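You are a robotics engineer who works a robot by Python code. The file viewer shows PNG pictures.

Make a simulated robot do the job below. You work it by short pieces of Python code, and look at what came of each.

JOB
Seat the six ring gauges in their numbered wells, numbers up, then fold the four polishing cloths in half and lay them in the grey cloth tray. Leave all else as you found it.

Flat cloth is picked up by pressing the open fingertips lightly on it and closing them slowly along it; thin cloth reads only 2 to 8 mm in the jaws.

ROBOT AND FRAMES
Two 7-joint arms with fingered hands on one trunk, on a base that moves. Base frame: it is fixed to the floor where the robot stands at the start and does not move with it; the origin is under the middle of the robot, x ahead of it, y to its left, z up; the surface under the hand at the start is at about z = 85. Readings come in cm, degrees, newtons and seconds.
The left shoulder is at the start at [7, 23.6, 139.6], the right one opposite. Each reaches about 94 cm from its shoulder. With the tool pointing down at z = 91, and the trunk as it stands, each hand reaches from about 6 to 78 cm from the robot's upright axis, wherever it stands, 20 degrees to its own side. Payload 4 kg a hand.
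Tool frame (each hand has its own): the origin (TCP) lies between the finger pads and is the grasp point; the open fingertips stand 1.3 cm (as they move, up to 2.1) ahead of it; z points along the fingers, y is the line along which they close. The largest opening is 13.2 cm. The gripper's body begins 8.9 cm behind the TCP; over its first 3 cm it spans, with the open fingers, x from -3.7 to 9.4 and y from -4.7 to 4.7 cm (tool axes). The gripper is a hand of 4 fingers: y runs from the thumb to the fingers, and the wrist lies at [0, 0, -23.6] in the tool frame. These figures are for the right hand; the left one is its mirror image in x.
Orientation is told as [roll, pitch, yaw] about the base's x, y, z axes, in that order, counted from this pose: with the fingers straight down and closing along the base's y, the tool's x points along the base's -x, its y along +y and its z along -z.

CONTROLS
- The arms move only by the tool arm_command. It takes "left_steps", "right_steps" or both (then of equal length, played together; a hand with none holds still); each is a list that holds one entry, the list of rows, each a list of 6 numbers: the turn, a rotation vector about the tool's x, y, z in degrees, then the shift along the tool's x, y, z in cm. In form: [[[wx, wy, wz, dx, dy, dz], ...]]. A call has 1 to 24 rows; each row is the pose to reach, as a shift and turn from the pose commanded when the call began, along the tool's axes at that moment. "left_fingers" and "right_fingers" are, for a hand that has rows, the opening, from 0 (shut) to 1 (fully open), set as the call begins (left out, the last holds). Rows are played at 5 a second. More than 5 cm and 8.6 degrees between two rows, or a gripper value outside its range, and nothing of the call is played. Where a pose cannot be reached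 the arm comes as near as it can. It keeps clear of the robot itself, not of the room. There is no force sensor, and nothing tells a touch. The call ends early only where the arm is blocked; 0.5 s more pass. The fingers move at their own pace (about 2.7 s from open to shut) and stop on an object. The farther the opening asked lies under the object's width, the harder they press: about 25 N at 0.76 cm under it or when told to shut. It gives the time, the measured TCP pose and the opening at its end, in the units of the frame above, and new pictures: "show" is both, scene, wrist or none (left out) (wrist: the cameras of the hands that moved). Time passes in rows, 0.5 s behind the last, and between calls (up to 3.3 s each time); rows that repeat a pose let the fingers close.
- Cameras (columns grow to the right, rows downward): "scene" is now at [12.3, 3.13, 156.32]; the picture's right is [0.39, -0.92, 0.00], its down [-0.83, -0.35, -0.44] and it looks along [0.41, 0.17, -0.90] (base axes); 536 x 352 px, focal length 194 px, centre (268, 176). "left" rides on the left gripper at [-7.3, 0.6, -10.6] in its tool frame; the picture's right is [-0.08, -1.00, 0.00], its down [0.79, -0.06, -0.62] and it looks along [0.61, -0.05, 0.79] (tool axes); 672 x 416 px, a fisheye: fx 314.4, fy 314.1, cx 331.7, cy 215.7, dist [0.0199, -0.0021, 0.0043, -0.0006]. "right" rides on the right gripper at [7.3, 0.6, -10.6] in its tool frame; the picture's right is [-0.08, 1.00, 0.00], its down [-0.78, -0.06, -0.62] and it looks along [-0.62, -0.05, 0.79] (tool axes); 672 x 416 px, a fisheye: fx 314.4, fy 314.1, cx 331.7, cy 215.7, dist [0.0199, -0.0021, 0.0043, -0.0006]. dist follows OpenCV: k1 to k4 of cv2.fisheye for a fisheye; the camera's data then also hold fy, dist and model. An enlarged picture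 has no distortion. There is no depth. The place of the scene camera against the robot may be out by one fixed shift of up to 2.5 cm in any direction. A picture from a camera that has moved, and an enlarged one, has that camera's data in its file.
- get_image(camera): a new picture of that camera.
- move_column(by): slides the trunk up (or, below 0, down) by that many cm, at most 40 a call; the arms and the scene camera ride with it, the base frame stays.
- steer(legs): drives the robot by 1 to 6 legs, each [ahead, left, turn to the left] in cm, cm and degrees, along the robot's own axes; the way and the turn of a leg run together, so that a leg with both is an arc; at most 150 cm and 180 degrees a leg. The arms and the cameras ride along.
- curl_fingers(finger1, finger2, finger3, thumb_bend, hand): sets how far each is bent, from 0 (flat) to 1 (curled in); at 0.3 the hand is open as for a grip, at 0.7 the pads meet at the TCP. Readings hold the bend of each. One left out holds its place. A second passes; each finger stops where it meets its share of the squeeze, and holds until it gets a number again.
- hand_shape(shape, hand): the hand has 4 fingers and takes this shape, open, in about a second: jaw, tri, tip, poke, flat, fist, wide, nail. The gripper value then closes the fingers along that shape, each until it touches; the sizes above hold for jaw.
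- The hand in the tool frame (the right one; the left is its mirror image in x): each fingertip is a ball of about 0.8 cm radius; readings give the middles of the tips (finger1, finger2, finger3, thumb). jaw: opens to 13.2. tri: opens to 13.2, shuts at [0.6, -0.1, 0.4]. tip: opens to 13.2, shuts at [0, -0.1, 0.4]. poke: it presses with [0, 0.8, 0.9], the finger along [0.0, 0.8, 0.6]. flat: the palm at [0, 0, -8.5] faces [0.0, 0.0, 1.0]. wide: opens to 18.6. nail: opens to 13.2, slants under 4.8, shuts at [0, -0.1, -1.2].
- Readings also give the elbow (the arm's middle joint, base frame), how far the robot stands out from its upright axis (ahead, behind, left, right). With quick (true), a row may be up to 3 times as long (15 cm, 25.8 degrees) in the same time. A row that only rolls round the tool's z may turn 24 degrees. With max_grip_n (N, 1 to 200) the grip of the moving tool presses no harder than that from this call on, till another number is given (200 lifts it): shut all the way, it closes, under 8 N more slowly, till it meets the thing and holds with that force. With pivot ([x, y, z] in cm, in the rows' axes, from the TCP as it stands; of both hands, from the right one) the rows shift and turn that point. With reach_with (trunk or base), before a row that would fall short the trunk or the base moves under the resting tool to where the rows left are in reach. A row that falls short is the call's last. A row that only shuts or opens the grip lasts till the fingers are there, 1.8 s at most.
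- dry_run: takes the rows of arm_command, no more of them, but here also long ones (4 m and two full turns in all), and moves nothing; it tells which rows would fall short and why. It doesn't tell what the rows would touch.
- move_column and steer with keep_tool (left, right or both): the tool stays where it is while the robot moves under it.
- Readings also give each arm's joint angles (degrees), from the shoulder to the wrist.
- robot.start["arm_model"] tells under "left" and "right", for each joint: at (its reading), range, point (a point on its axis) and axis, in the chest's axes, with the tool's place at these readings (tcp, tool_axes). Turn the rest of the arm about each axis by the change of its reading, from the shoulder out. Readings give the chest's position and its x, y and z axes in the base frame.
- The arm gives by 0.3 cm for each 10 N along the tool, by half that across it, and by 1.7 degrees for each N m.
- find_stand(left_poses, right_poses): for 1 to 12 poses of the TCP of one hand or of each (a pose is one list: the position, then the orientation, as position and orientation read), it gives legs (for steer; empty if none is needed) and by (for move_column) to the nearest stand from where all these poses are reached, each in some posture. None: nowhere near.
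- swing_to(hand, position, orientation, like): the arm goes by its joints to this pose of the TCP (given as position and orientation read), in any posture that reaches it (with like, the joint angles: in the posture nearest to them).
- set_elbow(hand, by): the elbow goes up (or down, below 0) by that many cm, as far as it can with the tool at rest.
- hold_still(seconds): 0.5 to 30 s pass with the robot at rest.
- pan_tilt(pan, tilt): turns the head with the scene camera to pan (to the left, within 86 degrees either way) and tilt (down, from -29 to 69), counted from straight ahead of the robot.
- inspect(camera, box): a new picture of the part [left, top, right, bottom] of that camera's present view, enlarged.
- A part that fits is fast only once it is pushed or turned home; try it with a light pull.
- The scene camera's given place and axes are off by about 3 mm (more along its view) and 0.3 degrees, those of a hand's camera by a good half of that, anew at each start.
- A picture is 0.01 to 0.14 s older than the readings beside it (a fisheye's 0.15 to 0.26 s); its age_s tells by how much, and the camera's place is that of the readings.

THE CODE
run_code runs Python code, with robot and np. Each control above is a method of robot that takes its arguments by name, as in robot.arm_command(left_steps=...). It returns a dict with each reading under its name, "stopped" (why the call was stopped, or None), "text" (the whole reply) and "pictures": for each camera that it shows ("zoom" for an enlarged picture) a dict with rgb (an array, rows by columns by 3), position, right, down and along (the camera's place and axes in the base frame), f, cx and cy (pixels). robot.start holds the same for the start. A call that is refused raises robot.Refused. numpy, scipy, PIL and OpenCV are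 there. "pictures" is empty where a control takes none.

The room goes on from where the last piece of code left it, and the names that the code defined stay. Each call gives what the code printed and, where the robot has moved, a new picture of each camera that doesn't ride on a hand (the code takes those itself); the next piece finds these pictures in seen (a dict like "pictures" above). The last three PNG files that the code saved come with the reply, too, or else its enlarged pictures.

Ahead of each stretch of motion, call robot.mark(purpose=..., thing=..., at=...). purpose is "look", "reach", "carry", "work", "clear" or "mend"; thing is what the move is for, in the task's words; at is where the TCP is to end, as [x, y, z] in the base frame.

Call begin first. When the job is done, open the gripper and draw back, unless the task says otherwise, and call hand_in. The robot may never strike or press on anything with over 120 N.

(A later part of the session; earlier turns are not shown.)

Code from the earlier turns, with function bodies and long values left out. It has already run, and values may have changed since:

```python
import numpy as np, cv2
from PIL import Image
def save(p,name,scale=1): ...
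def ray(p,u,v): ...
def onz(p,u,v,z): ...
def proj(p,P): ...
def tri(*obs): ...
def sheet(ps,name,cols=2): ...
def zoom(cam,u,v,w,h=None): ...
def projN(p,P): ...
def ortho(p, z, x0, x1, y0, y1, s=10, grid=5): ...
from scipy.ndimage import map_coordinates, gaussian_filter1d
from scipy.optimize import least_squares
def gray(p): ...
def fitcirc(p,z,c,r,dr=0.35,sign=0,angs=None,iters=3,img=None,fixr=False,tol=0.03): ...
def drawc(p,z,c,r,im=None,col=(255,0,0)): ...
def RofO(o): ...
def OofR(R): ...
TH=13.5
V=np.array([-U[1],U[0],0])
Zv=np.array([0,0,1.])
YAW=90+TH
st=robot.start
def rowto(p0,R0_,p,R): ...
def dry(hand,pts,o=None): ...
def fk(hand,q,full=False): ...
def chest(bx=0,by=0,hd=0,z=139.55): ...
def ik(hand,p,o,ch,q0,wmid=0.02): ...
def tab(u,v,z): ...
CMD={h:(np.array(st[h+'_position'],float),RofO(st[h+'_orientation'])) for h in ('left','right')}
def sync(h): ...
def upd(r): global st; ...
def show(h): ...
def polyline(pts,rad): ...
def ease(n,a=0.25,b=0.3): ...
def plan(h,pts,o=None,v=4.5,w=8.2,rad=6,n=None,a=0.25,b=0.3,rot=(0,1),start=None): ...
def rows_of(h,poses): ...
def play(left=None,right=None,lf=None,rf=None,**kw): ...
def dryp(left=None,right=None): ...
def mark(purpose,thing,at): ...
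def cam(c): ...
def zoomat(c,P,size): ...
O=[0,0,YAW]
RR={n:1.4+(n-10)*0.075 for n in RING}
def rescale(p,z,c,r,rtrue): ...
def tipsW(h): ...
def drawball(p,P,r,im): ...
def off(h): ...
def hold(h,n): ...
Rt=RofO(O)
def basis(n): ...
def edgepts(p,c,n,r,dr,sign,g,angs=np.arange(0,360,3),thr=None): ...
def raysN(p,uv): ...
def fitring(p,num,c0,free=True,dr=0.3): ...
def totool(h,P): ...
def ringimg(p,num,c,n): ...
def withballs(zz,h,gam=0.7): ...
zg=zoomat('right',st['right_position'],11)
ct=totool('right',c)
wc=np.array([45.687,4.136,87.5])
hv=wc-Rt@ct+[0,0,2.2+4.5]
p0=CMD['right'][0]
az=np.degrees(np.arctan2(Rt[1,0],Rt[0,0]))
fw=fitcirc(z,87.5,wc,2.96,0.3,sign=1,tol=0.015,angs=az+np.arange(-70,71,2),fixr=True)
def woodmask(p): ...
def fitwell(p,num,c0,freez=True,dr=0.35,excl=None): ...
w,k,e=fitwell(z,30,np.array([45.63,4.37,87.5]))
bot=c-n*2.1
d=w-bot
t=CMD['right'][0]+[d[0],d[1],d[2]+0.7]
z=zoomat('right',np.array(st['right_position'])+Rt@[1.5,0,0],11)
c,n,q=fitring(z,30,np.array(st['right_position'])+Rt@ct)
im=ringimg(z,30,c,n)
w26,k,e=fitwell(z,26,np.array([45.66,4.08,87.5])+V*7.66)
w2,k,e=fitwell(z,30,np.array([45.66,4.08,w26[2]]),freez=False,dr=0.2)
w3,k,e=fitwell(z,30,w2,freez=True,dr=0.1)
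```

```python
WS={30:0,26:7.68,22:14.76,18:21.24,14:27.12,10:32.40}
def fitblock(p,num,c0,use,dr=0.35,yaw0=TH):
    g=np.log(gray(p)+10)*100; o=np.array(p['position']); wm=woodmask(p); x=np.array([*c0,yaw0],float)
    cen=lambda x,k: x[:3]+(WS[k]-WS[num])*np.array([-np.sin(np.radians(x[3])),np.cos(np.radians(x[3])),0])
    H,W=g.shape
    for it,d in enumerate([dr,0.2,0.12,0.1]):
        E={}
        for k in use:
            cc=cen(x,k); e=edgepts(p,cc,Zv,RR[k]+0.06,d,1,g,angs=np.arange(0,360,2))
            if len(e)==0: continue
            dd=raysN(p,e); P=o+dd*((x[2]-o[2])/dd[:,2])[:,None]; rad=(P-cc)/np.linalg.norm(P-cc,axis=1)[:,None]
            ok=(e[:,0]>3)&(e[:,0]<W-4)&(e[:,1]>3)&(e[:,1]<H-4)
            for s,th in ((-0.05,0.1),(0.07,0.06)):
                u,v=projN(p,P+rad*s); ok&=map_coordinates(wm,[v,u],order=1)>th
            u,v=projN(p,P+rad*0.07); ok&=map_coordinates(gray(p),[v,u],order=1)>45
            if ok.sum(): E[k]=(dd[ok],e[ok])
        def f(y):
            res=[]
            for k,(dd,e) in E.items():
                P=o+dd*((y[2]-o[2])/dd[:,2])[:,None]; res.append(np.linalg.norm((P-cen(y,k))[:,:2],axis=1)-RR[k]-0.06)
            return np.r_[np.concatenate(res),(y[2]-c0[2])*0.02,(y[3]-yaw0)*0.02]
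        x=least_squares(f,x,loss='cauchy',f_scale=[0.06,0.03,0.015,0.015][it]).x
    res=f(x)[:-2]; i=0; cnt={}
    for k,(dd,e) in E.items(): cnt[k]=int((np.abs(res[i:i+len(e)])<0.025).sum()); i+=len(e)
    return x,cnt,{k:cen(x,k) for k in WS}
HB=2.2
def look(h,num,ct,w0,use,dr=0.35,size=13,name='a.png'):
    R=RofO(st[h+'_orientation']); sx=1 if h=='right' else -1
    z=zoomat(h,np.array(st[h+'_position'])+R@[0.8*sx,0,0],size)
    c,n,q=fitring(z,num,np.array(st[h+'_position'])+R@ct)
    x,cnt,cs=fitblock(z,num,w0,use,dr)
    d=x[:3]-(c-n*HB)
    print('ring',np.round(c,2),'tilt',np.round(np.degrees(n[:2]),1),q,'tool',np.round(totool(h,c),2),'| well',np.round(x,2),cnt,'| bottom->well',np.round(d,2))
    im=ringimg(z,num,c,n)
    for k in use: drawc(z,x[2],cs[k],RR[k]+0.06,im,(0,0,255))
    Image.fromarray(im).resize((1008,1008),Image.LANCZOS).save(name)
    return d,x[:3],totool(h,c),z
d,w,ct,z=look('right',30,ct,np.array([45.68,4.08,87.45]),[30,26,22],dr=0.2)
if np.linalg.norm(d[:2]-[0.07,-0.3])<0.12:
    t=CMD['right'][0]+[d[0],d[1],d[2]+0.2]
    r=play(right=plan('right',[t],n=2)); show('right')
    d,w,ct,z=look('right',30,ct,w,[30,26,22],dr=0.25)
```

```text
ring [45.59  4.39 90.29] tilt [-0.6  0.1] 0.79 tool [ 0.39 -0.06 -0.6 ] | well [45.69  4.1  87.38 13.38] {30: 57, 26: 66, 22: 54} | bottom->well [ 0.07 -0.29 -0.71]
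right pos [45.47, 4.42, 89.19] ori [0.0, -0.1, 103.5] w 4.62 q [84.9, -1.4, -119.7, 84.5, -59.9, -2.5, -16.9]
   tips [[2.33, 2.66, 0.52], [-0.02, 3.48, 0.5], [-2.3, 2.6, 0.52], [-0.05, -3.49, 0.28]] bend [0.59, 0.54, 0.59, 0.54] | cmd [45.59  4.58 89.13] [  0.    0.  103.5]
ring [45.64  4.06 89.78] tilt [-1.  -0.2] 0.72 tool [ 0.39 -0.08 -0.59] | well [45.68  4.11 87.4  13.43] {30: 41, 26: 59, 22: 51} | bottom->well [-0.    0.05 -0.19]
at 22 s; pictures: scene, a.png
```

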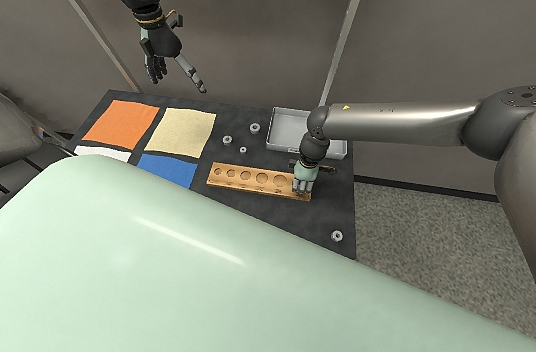

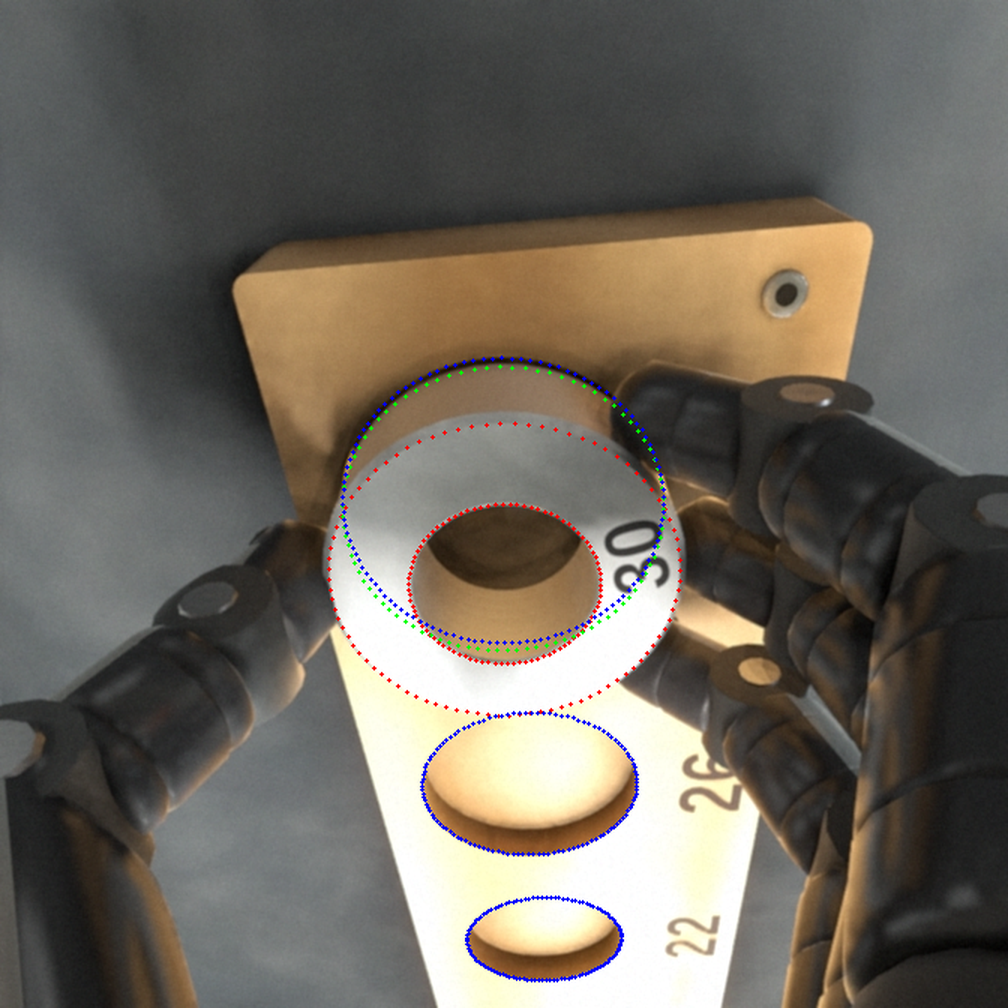

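```python
t=CMD['right'][0]+[d[0]*0.5,d[1]*0.6,-0.85]
r=play(right=plan('right',[t],n=3)); show('right')
d,w,ct,z=look('right',30,ct,w,[26,22,18],dr=0.25)
```

```text
right pos [45.47, 4.49, 88.68] ori [0.2, 0.1, 103.4] w 4.62 q [84.3, -2.0, -120.0, 83.2, -59.8, -2.3, -17.4]
   tips [[2.33, 2.66, 0.52], [-0.02, 3.48, 0.5], [-2.25, 2.47, 0.43], [-0.05, -3.49, 0.28]] bend [0.59, 0.54, 0.59, 0.54] | cmd [45.59  4.61 88.28] [  0.    0.  103.5]
ring [45.64  4.14 89.28] tilt [-0.6  0.5] 0.75 tool [ 0.38 -0.08 -0.6 ] | well [45.73  4.34 87.3  13.48] {26: 87, 22: 67} | bottom->well [0.07 0.22 0.22]
at 23 s; pictures: scene, a.png
```

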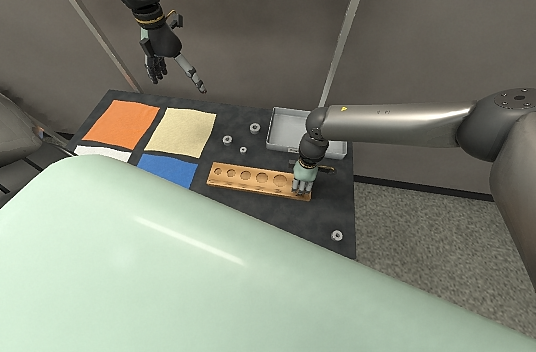

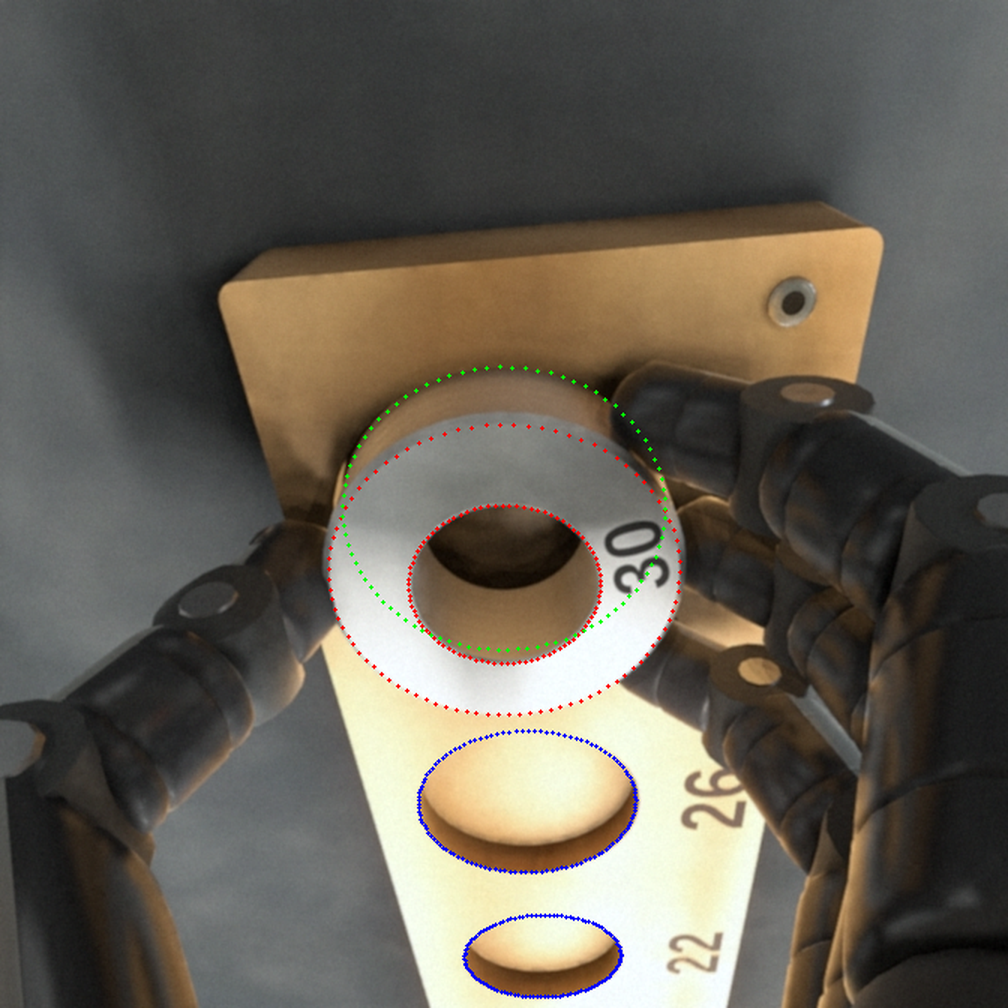

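```python
mark('clear','ring gauge 30',CMD['right'][0]+[0,0,0.35])
t=CMD['right'][0]+[0,0,0.33]
r=play(right=plan('right',[t],n=1)*4,rf=0.58); show('right')
d,w,ct,z=look('right',30,ct+[0,0,0.4],np.array([45.69,4.15,87.4]),[26,22],dr=0.25)
```

```text
right pos [45.48, 4.57, 88.71] ori [0.0, -0.1, 103.5] w 7.53 q [84.3, -1.8, -119.9, 83.5, -59.7, -2.6, -17.3]
   tips [[2.31, 4.61, 0.53], [0.01, 4.68, 0.48], [-2.34, 4.33, 0.43], [0.05, -4.85, 0.32]] bend [0.46, 0.47, 0.49, 0.48] | cmd [45.59  4.61 88.61] [  0.    0.  103.5]
ring [45.78  4.18 88.74] tilt [-0.4  0.2] 0.74 tool [ 0.45 -0.2  -0.03] | well [45.72  4.3  87.36 13.37] {26: 97, 22: 65} | bottom->well [-0.08  0.12  0.82]
at 24 s; pictures: scene, a.png
```

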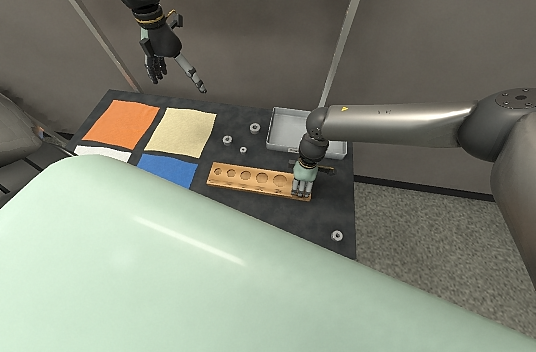

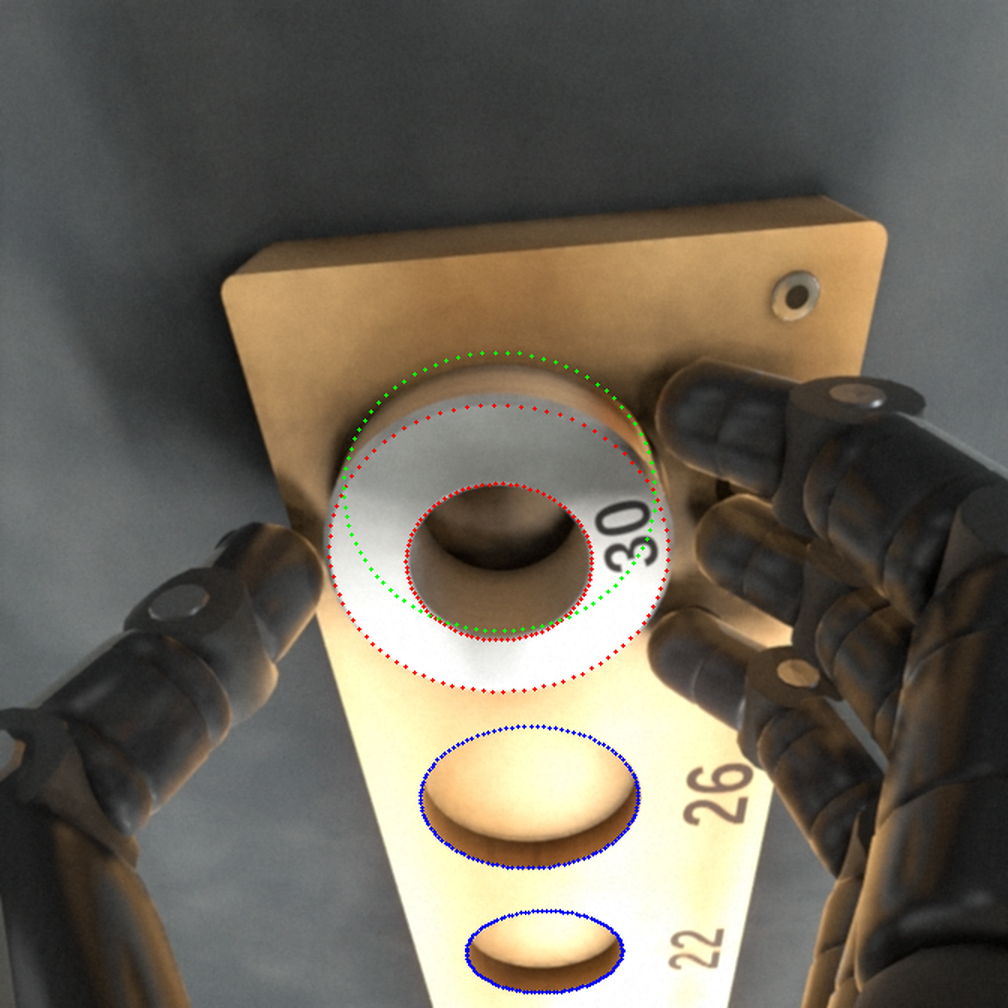

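```python
def pose(p,o=O): return [float(x) for x in [*p,*o]]
L=[pose((22.8,34.3,87)),pose((43.1,12,88.5)),pose((63.7,31.4,87)),pose((63.7,31.4,95)),pose((41.5,18.9,88.5)),pose((52.5,40,87)),pose((37.4,36,88.5)),pose((38.6,30.9,88.5))]
print(robot.find_stand(left_poses=L)['text'])
print(robot.find_stand(left_poses=L+[pose((31.7,-13.5,87)),pose((31.7,-13.5,94))])['text'])
print(robot.find_stand(right_poses=[pose((31.7,-13.5,87)),pose((38.6,30.9,88.5)),pose((38.6,30.9,94))])['text'])
print(robot.find_stand(left_poses=L,right_poses=[pose((38.6,30.9,88.5)),pose((38.6,30.9,94))])['text'])
```

```text
legs: [[0.0, 0.0, -15.0]]
by: 0.0
legs: [[0.0, 0.0, -30.0]]
by: 0.0
legs: [[7.5, 15.0, 0.0]]
by: 0.0
legs: [[15.0, 15.0, 0.0]]
by: 0.0
at 24 s; pictures: scene
```

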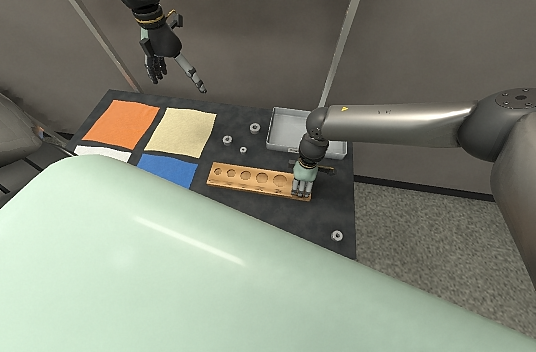

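```python
for p in L+[pose((31.7,-13.5,87)),pose((22.8,34.3,95))]:
    print(p[:3],robot.find_stand(left_poses=[p])['text'].replace('\n',' '))
for p in [(31.7,-13.5,87),(43.1,12,88.5),(41.5,18.9,88.5),(40,25.2,88.5),(63.7,31.4,87),(50.4,31.5,87),(22.8,34.3,87)]:
    print('R',p,robot.find_stand(right_poses=[pose(p)])['text'].replace('\n',' '))
```

```text
[22.8, 34.3, 87.0] legs: [] by: 0.0
[43.1, 12.0, 88.5] legs: [[-7.5, 0.0, 0.0]] by: 0.0
[63.7, 31.4, 87.0] legs: [[7.5, 7.5, 0.0]] by: 0.0
[63.7, 31.4, 95.0] legs: [[0.0, 0.0, -15.0]] by: 0.0
[41.5, 18.9, 88.5] legs: [] by: 0.0
[52.5, 40.0, 87.0] legs: [] by: 0.0
[37.4, 36.0, 88.5] legs: [] by: 0.0
[38.6, 30.9, 88.5] legs: [] by: 0.0
[31.7, -13.5, 87.0] legs: [] by: 0.0
[22.8, 34.3, 95.0] legs: [] by: 0.0
R (31.7, -13.5, 87) legs: [] by: 0.0
R (43.1, 12, 88.5) legs: [] by: -10.0
R (41.5, 18.9, 88.5) legs: [[0.0, 7.5, 0.0]] by: 0.0
R (40, 25.2, 88.5) legs: [[7.5, 7.5, 0.0]] by: 0.0
R (63.7, 31.4, 87) legs: [[15.0, 22.5, 0.0]] by: -10.0
R (50.4, 31.5, 87) legs: [[15.0, 15.0, 0.0]] by: 0.0
R (22.8, 34.3, 87) legs: [[-7.5, 15.0, 0.0]] by: -10.0
at 24 s; pictures: scene
```

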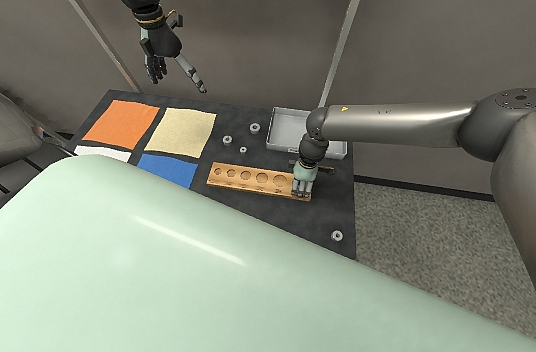

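```python
q0=np.array(st['left_joint angles']); ch=chest()
for nm,p,seed in [('18',(52.4,40.1,96),[72,53,-102,78,-62,-5,-52]),('18b',(52.4,40.1,96),[50,70,-70,78,-55,-25,-70]),('26',(22.85,34.3,96),[21,75,-70,131,-54,-37,-41])]:
    q1,e1,e2,el=ik('left',p,O,ch,np.array(seed,float),wmid=0.02 if nm!='18b' else 0.0); print(nm,q1,e1,e2,el)
    for s in np.linspace(0,1,7):
        P,R,pts=fk('left',q0+(q1-q0)*s,True); print('   ',np.round(P+ch[0]),np.round(OofR(R)),np.round(pts[3]+ch[0]))
```

```text
18 [  89.   57. -112.   89.  -67.    0.  -45.] 0.0 0.0 [ 29.  51. 138.]
    [ 48.  47. 117.] [-0. -0. -0.] [ 20.  50. 159.]
    [ 43.  56. 115.] [-5. -3. 34.] [ 12.  54. 155.]
    [ 39.  58. 108.] [-10.   3.  60.] [  8.  57. 148.]
    [ 39.  54. 101.] [-9. 13. 79.] [  9.  58. 140.]
    [42. 46. 95.] [-2. 17. 91.] [ 14.  57. 135.]
    [47. 41. 94.] [ 2. 13. 98.] [ 22.  55. 134.]
    [52. 40. 96.] [ -0.   0. 103.] [ 29.  51. 138.]
18b [ 63.  57. -71.  84. -84. -14. -52.] 0.0 0.0 [ 27.  51. 131.]
    [ 48.  47. 117.] [-0. -0. -0.] [ 20.  50. 159.]
    [ 45.  56. 116.] [-3. -5. 31.] [ 14.  54. 155.]
    [ 41.  60. 111.] [-7. -2. 58.] [ 10.  57. 148.]
    [ 41.  58. 104.] [-7.  4. 78.] [ 10.  58. 141.]
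    [43. 53. 98.] [-3.  8. 92.] [ 13.  57. 135.]
    [47. 46. 96.] [  0.   7. 100.] [ 20.  55. 131.]
    [53. 40. 96.] [ -1.   0. 104.] [ 27.  51. 131.]
26 [ 34.  88. -69. 144. -69. -29. -27.] 0.01 0.0 [ 10.  58. 137.]
    [ 48.  47. 117.] [-0. -0. -0.] [ 20.  50. 159.]
    [ 42.  52. 114.] [ 3. -1. 25.] [ 16.  53. 157.]
    [ 35.  53. 109.] [ 5. -2. 46.] [ 12.  55. 154.]
    [ 30.  51. 104.] [ 5. -3. 65.] [  9.  57. 150.]
    [ 27.  47. 100.] [ 4. -3. 80.] [  8.  58. 145.]
    [25. 41. 97.] [ 2. -2. 93.] [  9.  58. 141.]
    [23. 34. 96.] [ -0.  -0. 103.] [ 11.  58. 137.]
at 24 s; pictures: none, as the robot has not moved
```

```python
p0=CMD['right'][0]; park=np.array([42,-36,104.])
pl=plan('right',[p0+[0,0,9],park],v=4.5,rad=7); dryp(right=pl)
mark('clear','ring gauge 30',park)
r=play(right=pl); show('right')
mark('reach','ring gauge 18',(52.4,40.1,87))
r=upd(robot.swing_to(hand='left',position=[52.4,40.1,96],orientation=[0,0,YAW],like=[84,55,-108,88,-66,-2,-47]))
print(r['stopped']); CMD['left']=(np.array([52.4,40.1,96.]),RofO(O)); show('left')
z=zoomat('left',(52.4,40.1,87.5),10)
c0=np.array([52.4,40.1,87.5])
def findring(p,num,c0):
    # coarse: the bright top face in a top-down map
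    im=ortho(p,c0[2],c0[0]-4,c0[0]+4,c0[1]-4,c0[1]+4,20,0).astype(np.float32).min(2)
    k=int(RR[num]*20)+8; yy,xx=np.mgrid[-k:k+1,-k:k+1]; rr=np.hypot(xx,yy)/20
    ins=((rr<RR[num]-0.1)&(rr>num/20+0.05)); T=ins/ins.sum()-(~ins&(rr<RR[num]+0.35))/(~ins&(rr<RR[num]+0.35)).sum()
    S=cv2.filter2D(im,-1,T.astype(np.float32)); i,j=np.unravel_index(S.argmax(),S.shape)
    return np.array([c0[0]+4-(i+.5)/20,c0[1]+4-(j+.5)/20,c0[2]])
c,n,q=fitring(z,18,findring(z,18,c0),dr=0.2); print(c,np.degrees(n[:2]),q,'tool',totool('left',c))
i1=ringimg(z,18,c,n)
sheet([i1,cam('left'),withballs(zoomat('left',tipsW('left')[3],5),'left',0.6),withballs(zoomat('left',tipsW('left')[1],7),'left',0.6)],'a.png')
```

```text
15 rows: every row is in reach
right fingertips at the last pose, as now bent (base frame): [[37.7, -39.5, 103.5], [37.3, -37.2, 103.5], [37.2, -34.9, 103.5], [46.5, -35.0, 103.8]]
right pos [41.84, -36.19, 104.05] ori [0.1, -0.1, 103.4] w 7.83 q [114.8, 67.3, -128.8, 120.7, -71.7, 0.2, -53.2]
   tips [[2.27, 4.57, 0.57], [0.01, 4.68, 0.48], [-2.32, 4.59, 0.49], [0.05, -4.85, 0.32]] bend [0.47, 0.47, 0.47, 0.46] | cmd [ 42. -36. 104.] [  0.    0.  103.5]
None
left pos [52.36, 40.08, 96.03] ori [0.0, 0.1, 103.5] w 13.18 q [85.1, 58.0, -104.8, 88.4, -70.7, -2.0, -46.1]
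   tips [[-2.28, 7.38, 0.4], [-0.01, 7.39, 0.51], [2.31, 7.41, 0.48], [0.03, -7.57, 0.4]] bend [0.3, 0.3, 0.3, 0.3] | cmd [52.4 40.1 96. ] [  0.    0.  103.5]
[52.47063568 40.03880032 87.69621764] [2.61926342 1.92725558] 0.41 tool [ 0.05134343 -0.09796093  8.33388466]
at 33 s; pictures: scene, a.png
```

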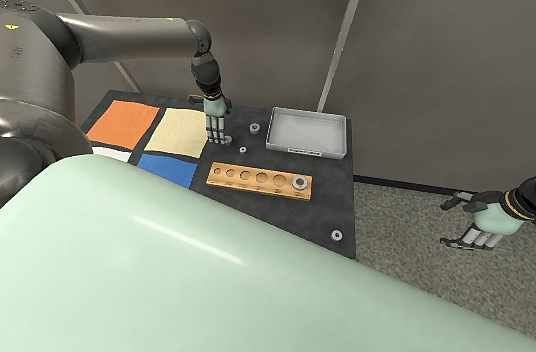

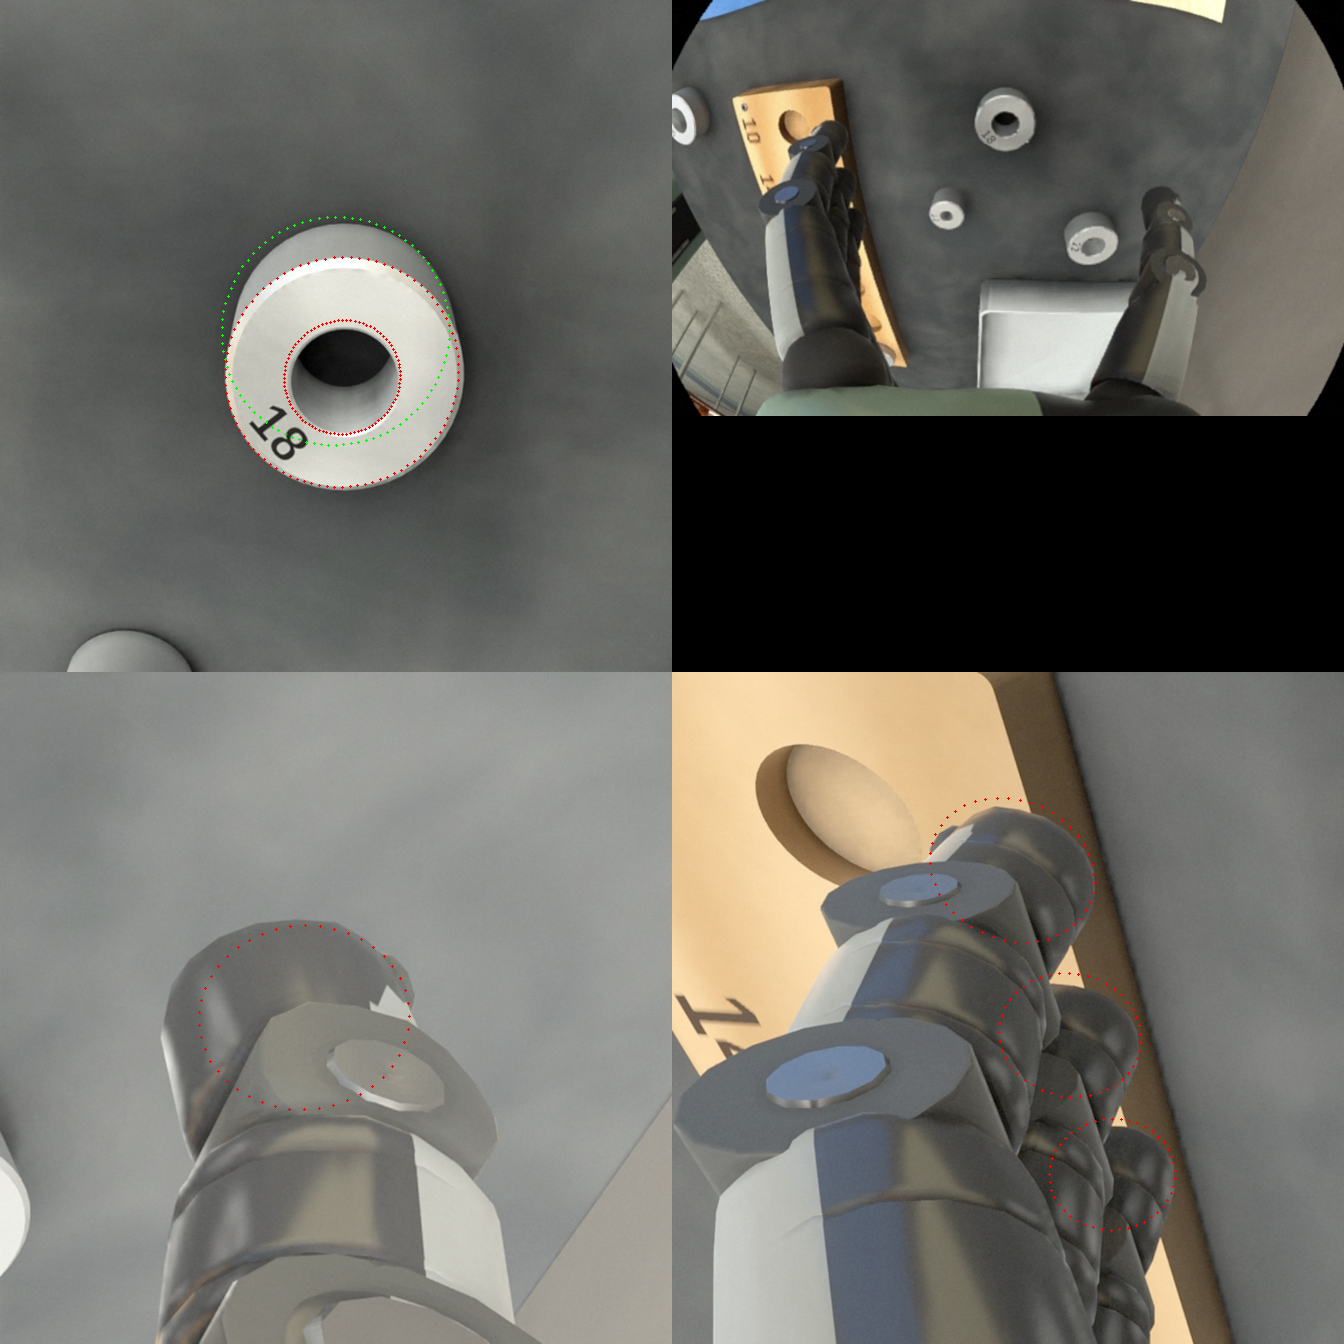

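```python
from scipy.optimize import minimize
from scipy.ndimage import gaussian_filter
def ringcurves(num,c,n,o,CH=0.1,H=2.2,vis=None):
    a,b=basis(n); A=np.radians(np.arange(0,360,4)); e=np.outer(np.cos(A),a)+np.outer(np.sin(A),b); tg=np.cross(n,e)
    R=RR[num]; ri=num/20
    specs=[(R-CH,0),(R,CH),(R,H-CH),(ri+0.045,0),(ri,0.045),(ri,H-0.03)]
    Ps=[c-n*d+r*e for r,d in specs]
    if vis is None:
        vis=[]
        for k,P in enumerate(Ps):
            v=o-P; v/=np.linalg.norm(v,axis=1)[:,None]; ve=(v*e).sum(1); vn=v@n
            if k in (0,3): m=np.ones(len(A),bool)
            elif k==1: m=ve+vn>0.25
            elif k==2: m=ve>0.12
            elif k==4: m=-ve+vn>0.25
            else:
                X=P+v*((H)/vn)[:,None]; m=(np.linalg.norm(X-c,axis=1)<ri-0.05)
            vis.append(m)
    return np.concatenate([P[m] for P,m in zip(Ps,vis)]),np.concatenate([tg[m] for m in vis]),vis
def fitring(p,num,c0,free=True,dr=0.3,CH=0.1,H=2.2,seated=False):
    g=np.log(gray(p)+25); o=np.array(p['position']); c0=np.array(c0,float)
    pxcm=p['f']/np.linalg.norm(c0-o)
    G={}
    for s in (4,2,1.1): G[s]=(gaussian_filter(g,s,order=(0,1))*s,gaussian_filter(g,s,order=(1,0))*s)
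    vd=(c0-o)/np.linalg.norm(c0-o); e1=np.cross(vd,[0,0,1.]);e1/=np.linalg.norm(e1);e2=np.cross(vd,e1)
    nn=lambda x:np.array([x[3]*0.2,x[4]*0.2,1])/np.linalg.norm([x[3]*0.2,x[4]*0.2,1])
    cc=lambda x:c0+x[0]*e1+x[1]*e2+x[2]*4*vd
    _,_,vis=ringcurves(num,c0,Zv,o,CH,H)
    if seated: vis[2][:]=False
    def score(x,s):
        P,T,_=ringcurves(num,cc(x),nn(x),o,CH,H,vis); u,v=projN(p,P); u2,v2=projN(p,P+T*0.01)
        tx,ty=u2-u,v2-v; l=np.hypot(tx,ty); gx=map_coordinates(G[s][0],[v,u],order=1); gy=map_coordinates(G[s][1],[v,u],order=1)
        return -np.mean(np.sqrt(np.abs(gx*ty-gy*tx)/l+0.002))+(0.02 if free else 50)*(x[3]**2+x[4]**2)
    best=None
    for d0 in (-0.12,0,0.12):
        x=np.array([0,0,d0,0,0.])
        for s in (4,2,1.1):
            if s==4:
                f=lambda y:score(np.r_[y,x[2:]],s); y=minimize(f,x[:2],method='Nelder-Mead',options=dict(initial_simplex=x[:2]+np.r_[np.zeros((1,2)),np.eye(2)*0.12],xatol=2e-3,fatol=1e-5)).x; x[:2]=y
            else:
                R_=minimize(score,x,args=(s,),method='Nelder-Mead',options=dict(initial_simplex=x+np.r_[np.zeros((1,5)),np.eye(5)*0.025*s],xatol=1e-3,fatol=1e-5,maxfev=600)); x=R_.x
        if best is None or R_.fun<best[0]: best=(R_.fun,x.copy())
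    x=best[1]; return cc(x),nn(x),round(-best[0],3)
def ringimg(p,num,c,n):
    im=np.ascontiguousarray(p['rgb'].astype(np.uint8).copy())
    P,_,_=ringcurves(num,c,n,np.array(p['position'])); u,v=projN(p,P)
    for x,y in zip(u,v):
        if 0<=x<im.shape[1]-1 and 0<=y<im.shape[0]-1: im[int(round(y)),int(round(x))]=(255,0,0)
    return im
import time; t0=time.time()
for CH in (0.08,0.1,0.12):
    c,n,q=fitring(z,18,findring(z,18,c0),CH=CH); print(CH,c,np.degrees(n[:2]),q)
for CH in (0.08,0.1,0.12):
    cx_,nx_,q=fitring(zg,30,np.array([56.46,-9.18,87.53]),CH=CH); print(CH,cx_,np.degrees(nx_[:2]),q)
print(time.time()-t0)
c,n,q=fitring(z,18,findring(z,18,c0))
Image.fromarray(ringimg(z,18,c,n)[200:510,190:500]).resize((1085,1085),Image.LANCZOS).save('a.png')
```

```text
0.08 [52.60090168 39.75281991 87.13787306] [0.11482825 0.03577401] 0.361
0.1 [52.59857514 39.76120691 87.1495573 ] [0.10050135 0.11686879] 0.37
0.12 [52.59354085 39.78103235 87.2030389 ] [0.11080391 0.12039278] 0.376
0.08 [56.45844648 -9.19389944 87.53670362] [-0.67448408  0.43560308] 0.385
0.1 [56.46293338 -9.21256425 87.56717227] [-0.632993    0.43720655] 0.394
0.12 [56.4680065  -9.23250476 87.60067315] [-0.55251189  0.45059887] 0.394
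2.47818660736084
at 33 s; pictures: a.png
```

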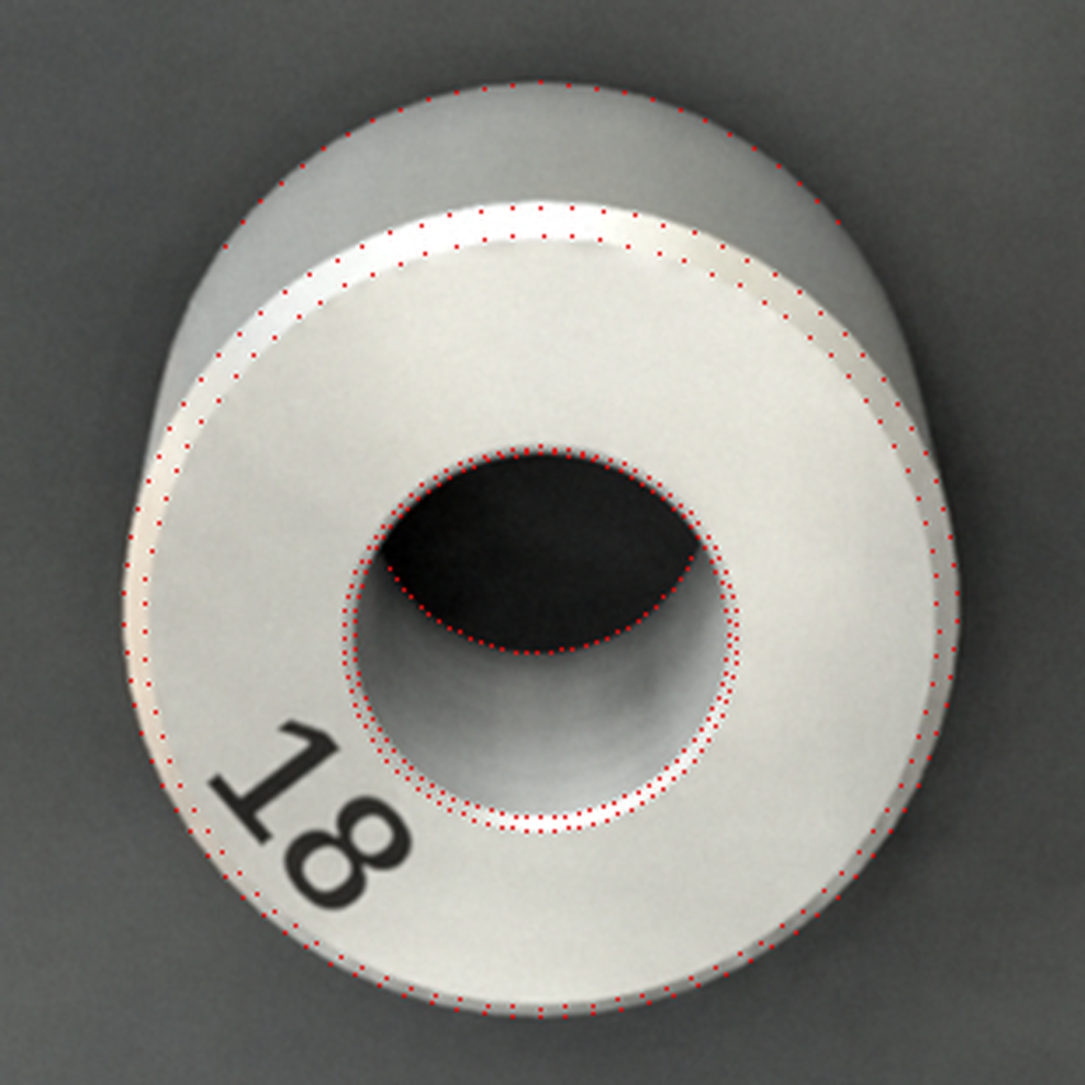

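```python
_fr=fitring
def fitring(p,num,c0,free=True,dr=0.3,CH=0.12,H=2.2,seated=False): return _fr(p,num,c0,free,dr,CH,H,seated)
def opn(num): return (2*RR[num]+1.8)/13.2
def inhand(h,num,c0,size=9):
    z=zoomat(h,c0,size); c,n,q=fitring(z,num,findring(z,num,c0))
    print('ring',num,np.round(c,2),'tilt',np.round(np.degrees(n[:2]),1),q,'tool',np.round(totool(h,c),2)); return c,n,z
c=np.array([52.59,39.78,87.2])
tgt=c+0.1*Rt[:,1]+[0,0,-0.3]
mark('reach','ring gauge 18',tgt)
t=tgt+off('left')
r=play(left=plan('left',[t+[0,0,4],t],n=8,rad=2),lf=opn(18)); show('left')
c,n,z=inhand('left',18,c)
Image.fromarray(ringimg(z,18,c,n)).save('a.png')
```

```text
left pos [52.52, 39.72, 86.87] ori [0.1, 0.1, 103.6] w 5.83 q [74.9, 52.2, -106.5, 78.5, -60.2, -3.5, -49.7]
   tips [[-2.36, 3.63, 0.41], [-0.02, 3.58, 0.56], [2.33, 3.61, 0.53], [-0.03, -3.96, 0.36]] bend [0.53, 0.53, 0.53, 0.52] | cmd [52.53 39.78 86.87] [  0.    0.  103.5]
ring 18 [52.47 40.66 86.86] tilt [-4.8  1.8] 0.125 tool [-0.92 -0.17  0.01]
at 35 s; pictures: scene, a.png
```

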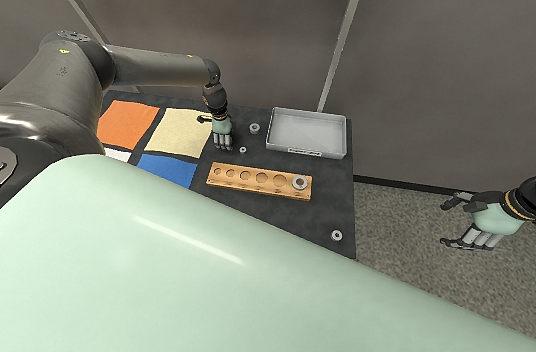

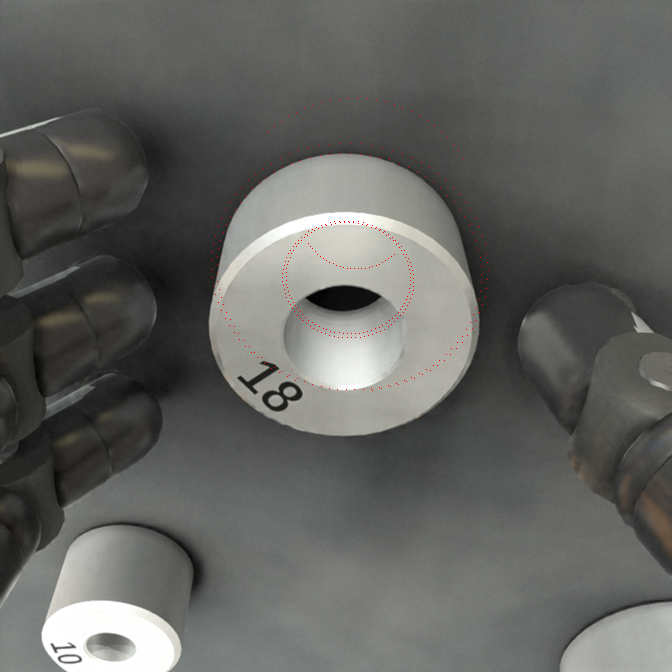

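```python
def findring(p,num,c0,rng=0.7):
    g=np.log(gray(p)+25); o=np.array(p['position']); s=2.5
    gx=gaussian_filter(g,s,order=(0,1))*s; gy=gaussian_filter(g,s,order=(1,0))*s
    c0=np.array(c0,float); P,T,_=ringcurves(num,c0,Zv,o,0.12); u,v=projN(p,P); u2,v2=projN(p,P+T*0.01); tx,ty=u2-u,v2-v; l=np.hypot(tx,ty)
    best=(-1,None)
    for dx in np.arange(-rng,rng+.01,0.05):
        for dy in np.arange(-rng,rng+.01,0.05):
            u,v=projN(p,P+[dx,dy,0]); sc=np.mean(np.sqrt(np.abs(map_coordinates(gx,[v,u],order=1)*ty-map_coordinates(gy,[v,u],order=1)*tx)/l+0.002))
            if sc>best[0]: best=(sc,c0+[dx,dy,0])
    return best[1]
c,n,z=inhand('left',18,np.array([52.59,39.78,87.2]))
Image.fromarray(ringimg(z,18,c,n)).save('a.png')
```

```text
ring 18 [52.67 39.86 87.15] tilt [0.1 0.1] 0.35 tool [-0.1  -0.18 -0.28]
at 35 s; pictures: a.png
```

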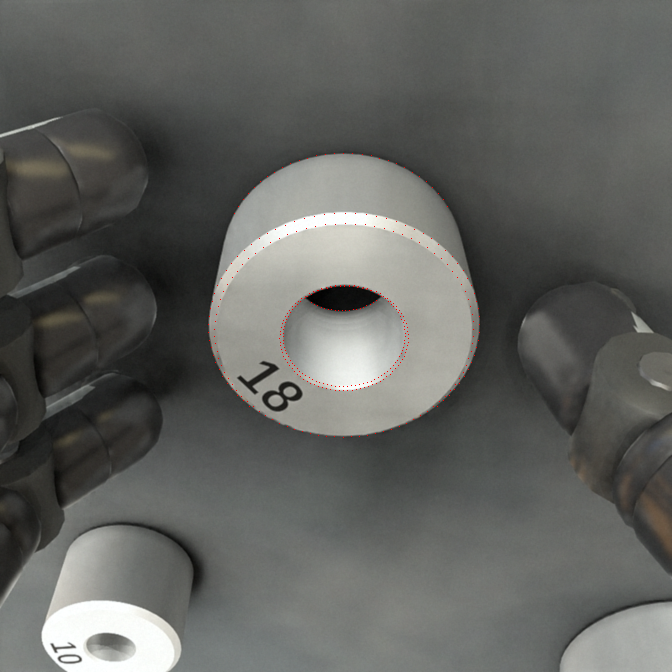

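```python
r=play(left=hold('left',1),lf=0,max_grip_n=25); show('left')
c,n,z=inhand('left',18,c)
Image.fromarray(ringimg(z,18,c,n)).save('a.png')
```

```text
left pos [52.49, 39.79, 86.9] ori [0.1, 0.2, 103.6] w 3.21 q [75.0, 52.3, -106.5, 78.6, -60.2, -3.5, -49.8]
   tips [[-2.31, 1.78, 0.53], [0.02, 2.48, 0.64], [2.29, 1.84, 0.5], [-0.06, -3.0, 0.43]] bend [0.64, 0.6, 0.64, 0.58] | cmd [52.53 39.78 86.87] [  0.    0.  103.5]
ring 18 [52.6  39.86 87.12] tilt [0.1 0.2] 0.351 tool [-0.04 -0.13 -0.23]
at 37 s; pictures: scene, a.png
```

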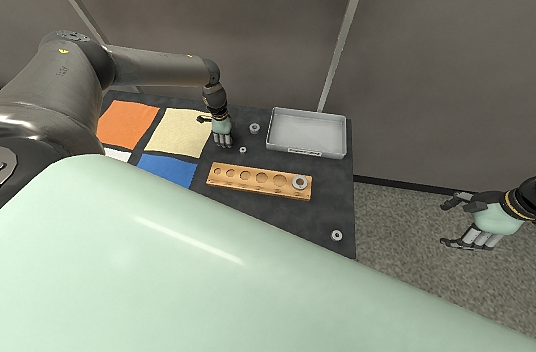

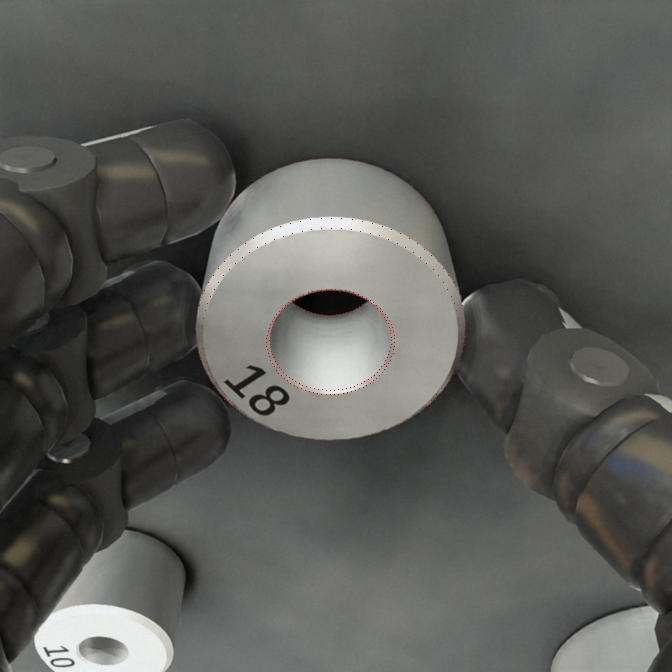

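```python
r=upd(robot.hold_still(seconds=0.5)); show('left'); print(st['time'])
c,n,z=inhand('left',18,c)
Image.fromarray(ringimg(z,18,c,n)).save('a.png')
```

```text
left pos [52.46, 39.81, 86.9] ori [0.1, 0.1, 103.6] w 2.86 q [74.9, 52.3, -106.5, 78.6, -60.2, -3.5, -49.8]
   tips [[-2.31, 1.53, 0.49], [0.02, 2.48, 0.64], [2.27, 1.12, 0.6], [-0.06, -3.0, 0.43]] bend [0.66, 0.6, 0.68, 0.58] | cmd [52.53 39.78 86.87] [  0.    0.  103.5]
37.4
ring 18 [52.57 39.87 87.13] tilt [0.1 0.2] 0.337 tool [-0.03 -0.12 -0.23]
at 37 s; pictures: scene, a.png
```

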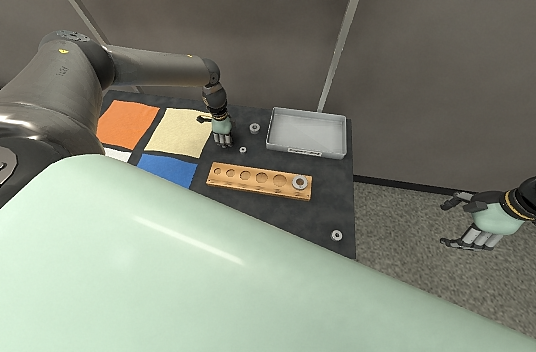

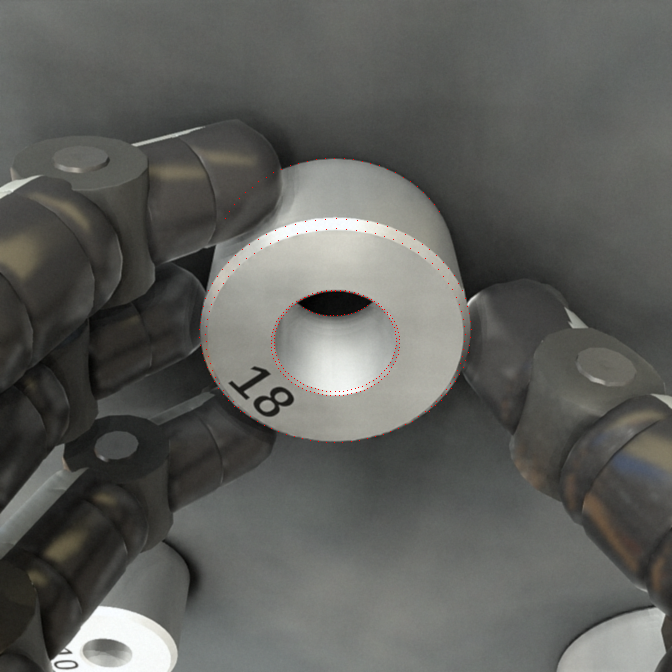

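```python
def carry(h,num,w0,ct,use,up=6.5,hov=1.5,via=(),v=4.0):
    seat=np.array(w0)-Rt@ct+[0,0,HB]
    mark('carry','ring gauge %d'%num,seat+[0,0,-0.5])
    t=seat+[0,0,hov]+off(h); p0=CMD[h][0]
    pts=[np.r_[p0[:2],p0[2]+up]]+[np.array(x,float) for x in via]+[np.r_[t[:2],max(p0[2]+up,t[2]+3.5)],t]
    pl=plan(h,pts,v=v,rad=4.5,b=0.4)
    r=play(**{h:pl}); show(h)
    return look(h,num,ct,np.array(w0,float),use,dr=0.6,size=15)
ct=totool('left',c)
d,w,ct,z=carry('left',18,(40.07,24.95,87.15),ct,[14,18,22,26])
```

```text
left pos [39.95, 24.81, 90.62] ori [0.2, 0.0, 103.6] w 0.0 q [74.5, 52.2, -105.1, 115.1, -68.6, -19.9, -16.0]
   tips [[-2.29, -0.89, -0.09], [0.08, 1.0, 0.66], [2.31, -0.88, -0.09], [0.02, -0.1, -0.04]] bend [0.78, 0.69, 0.78, 0.74] | cmd [40.03 24.86 90.59] [  0.    0.  103.5]
ring [39.97 24.95 91.02] tilt [1.2 1.1] 0.178 tool [-0.13 -0.05 -0.4 ] | well [39.84 24.89 87.09 13.92] {14: 180, 18: 72, 22: 66, 26: 117} | bottom->well [-0.08 -0.01 -1.73]
at 40 s; pictures: scene, a.png
```

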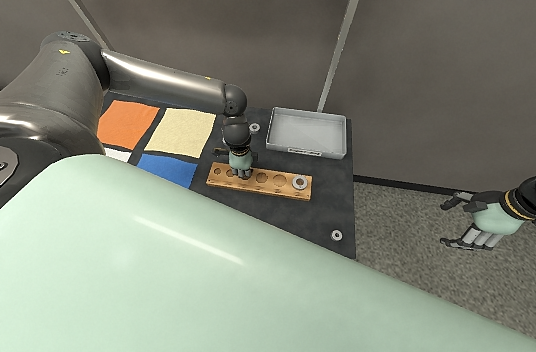

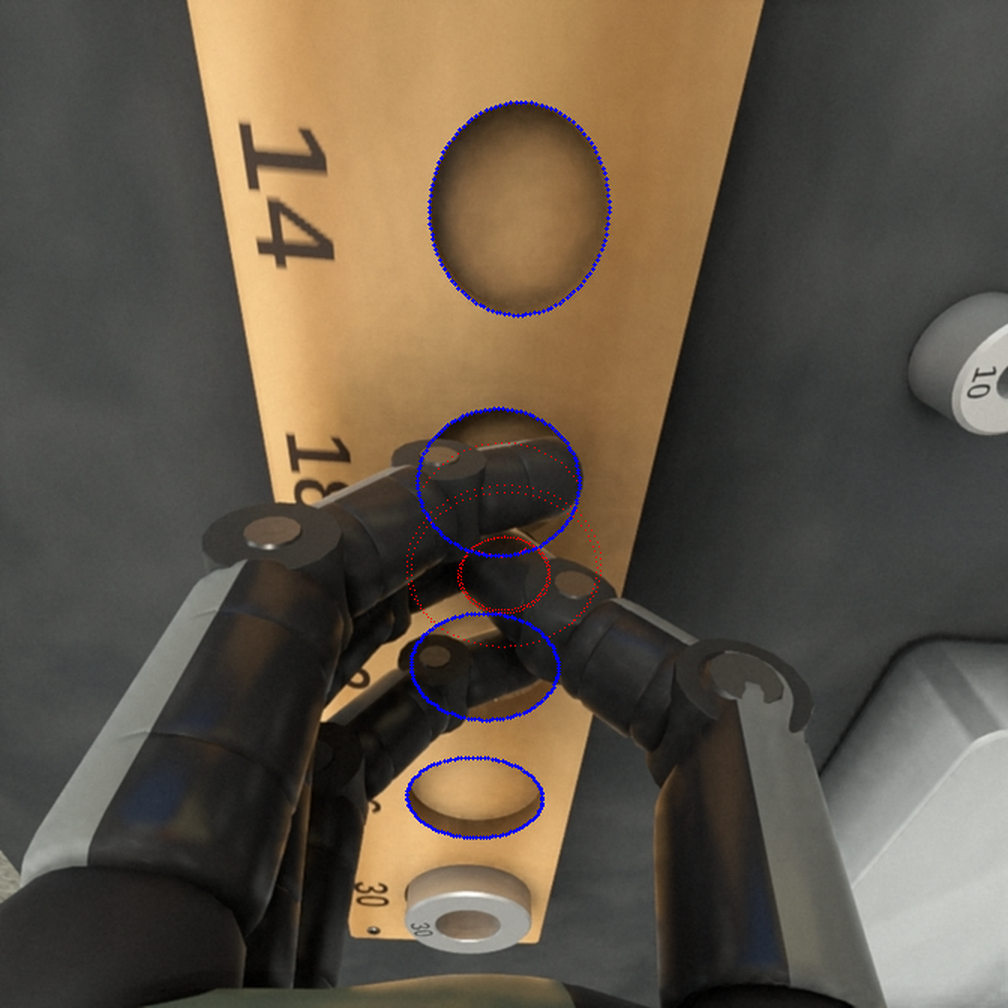

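```python
pl_=cam('left'); save(pl_,'a.png',1.6)
save(zoomat('scene',(50,33,87),50),'b.png',2)
save(cam('right'),'c.png',1.5)
```

```text
at 40 s; pictures: a.png, b.png, c.png
```

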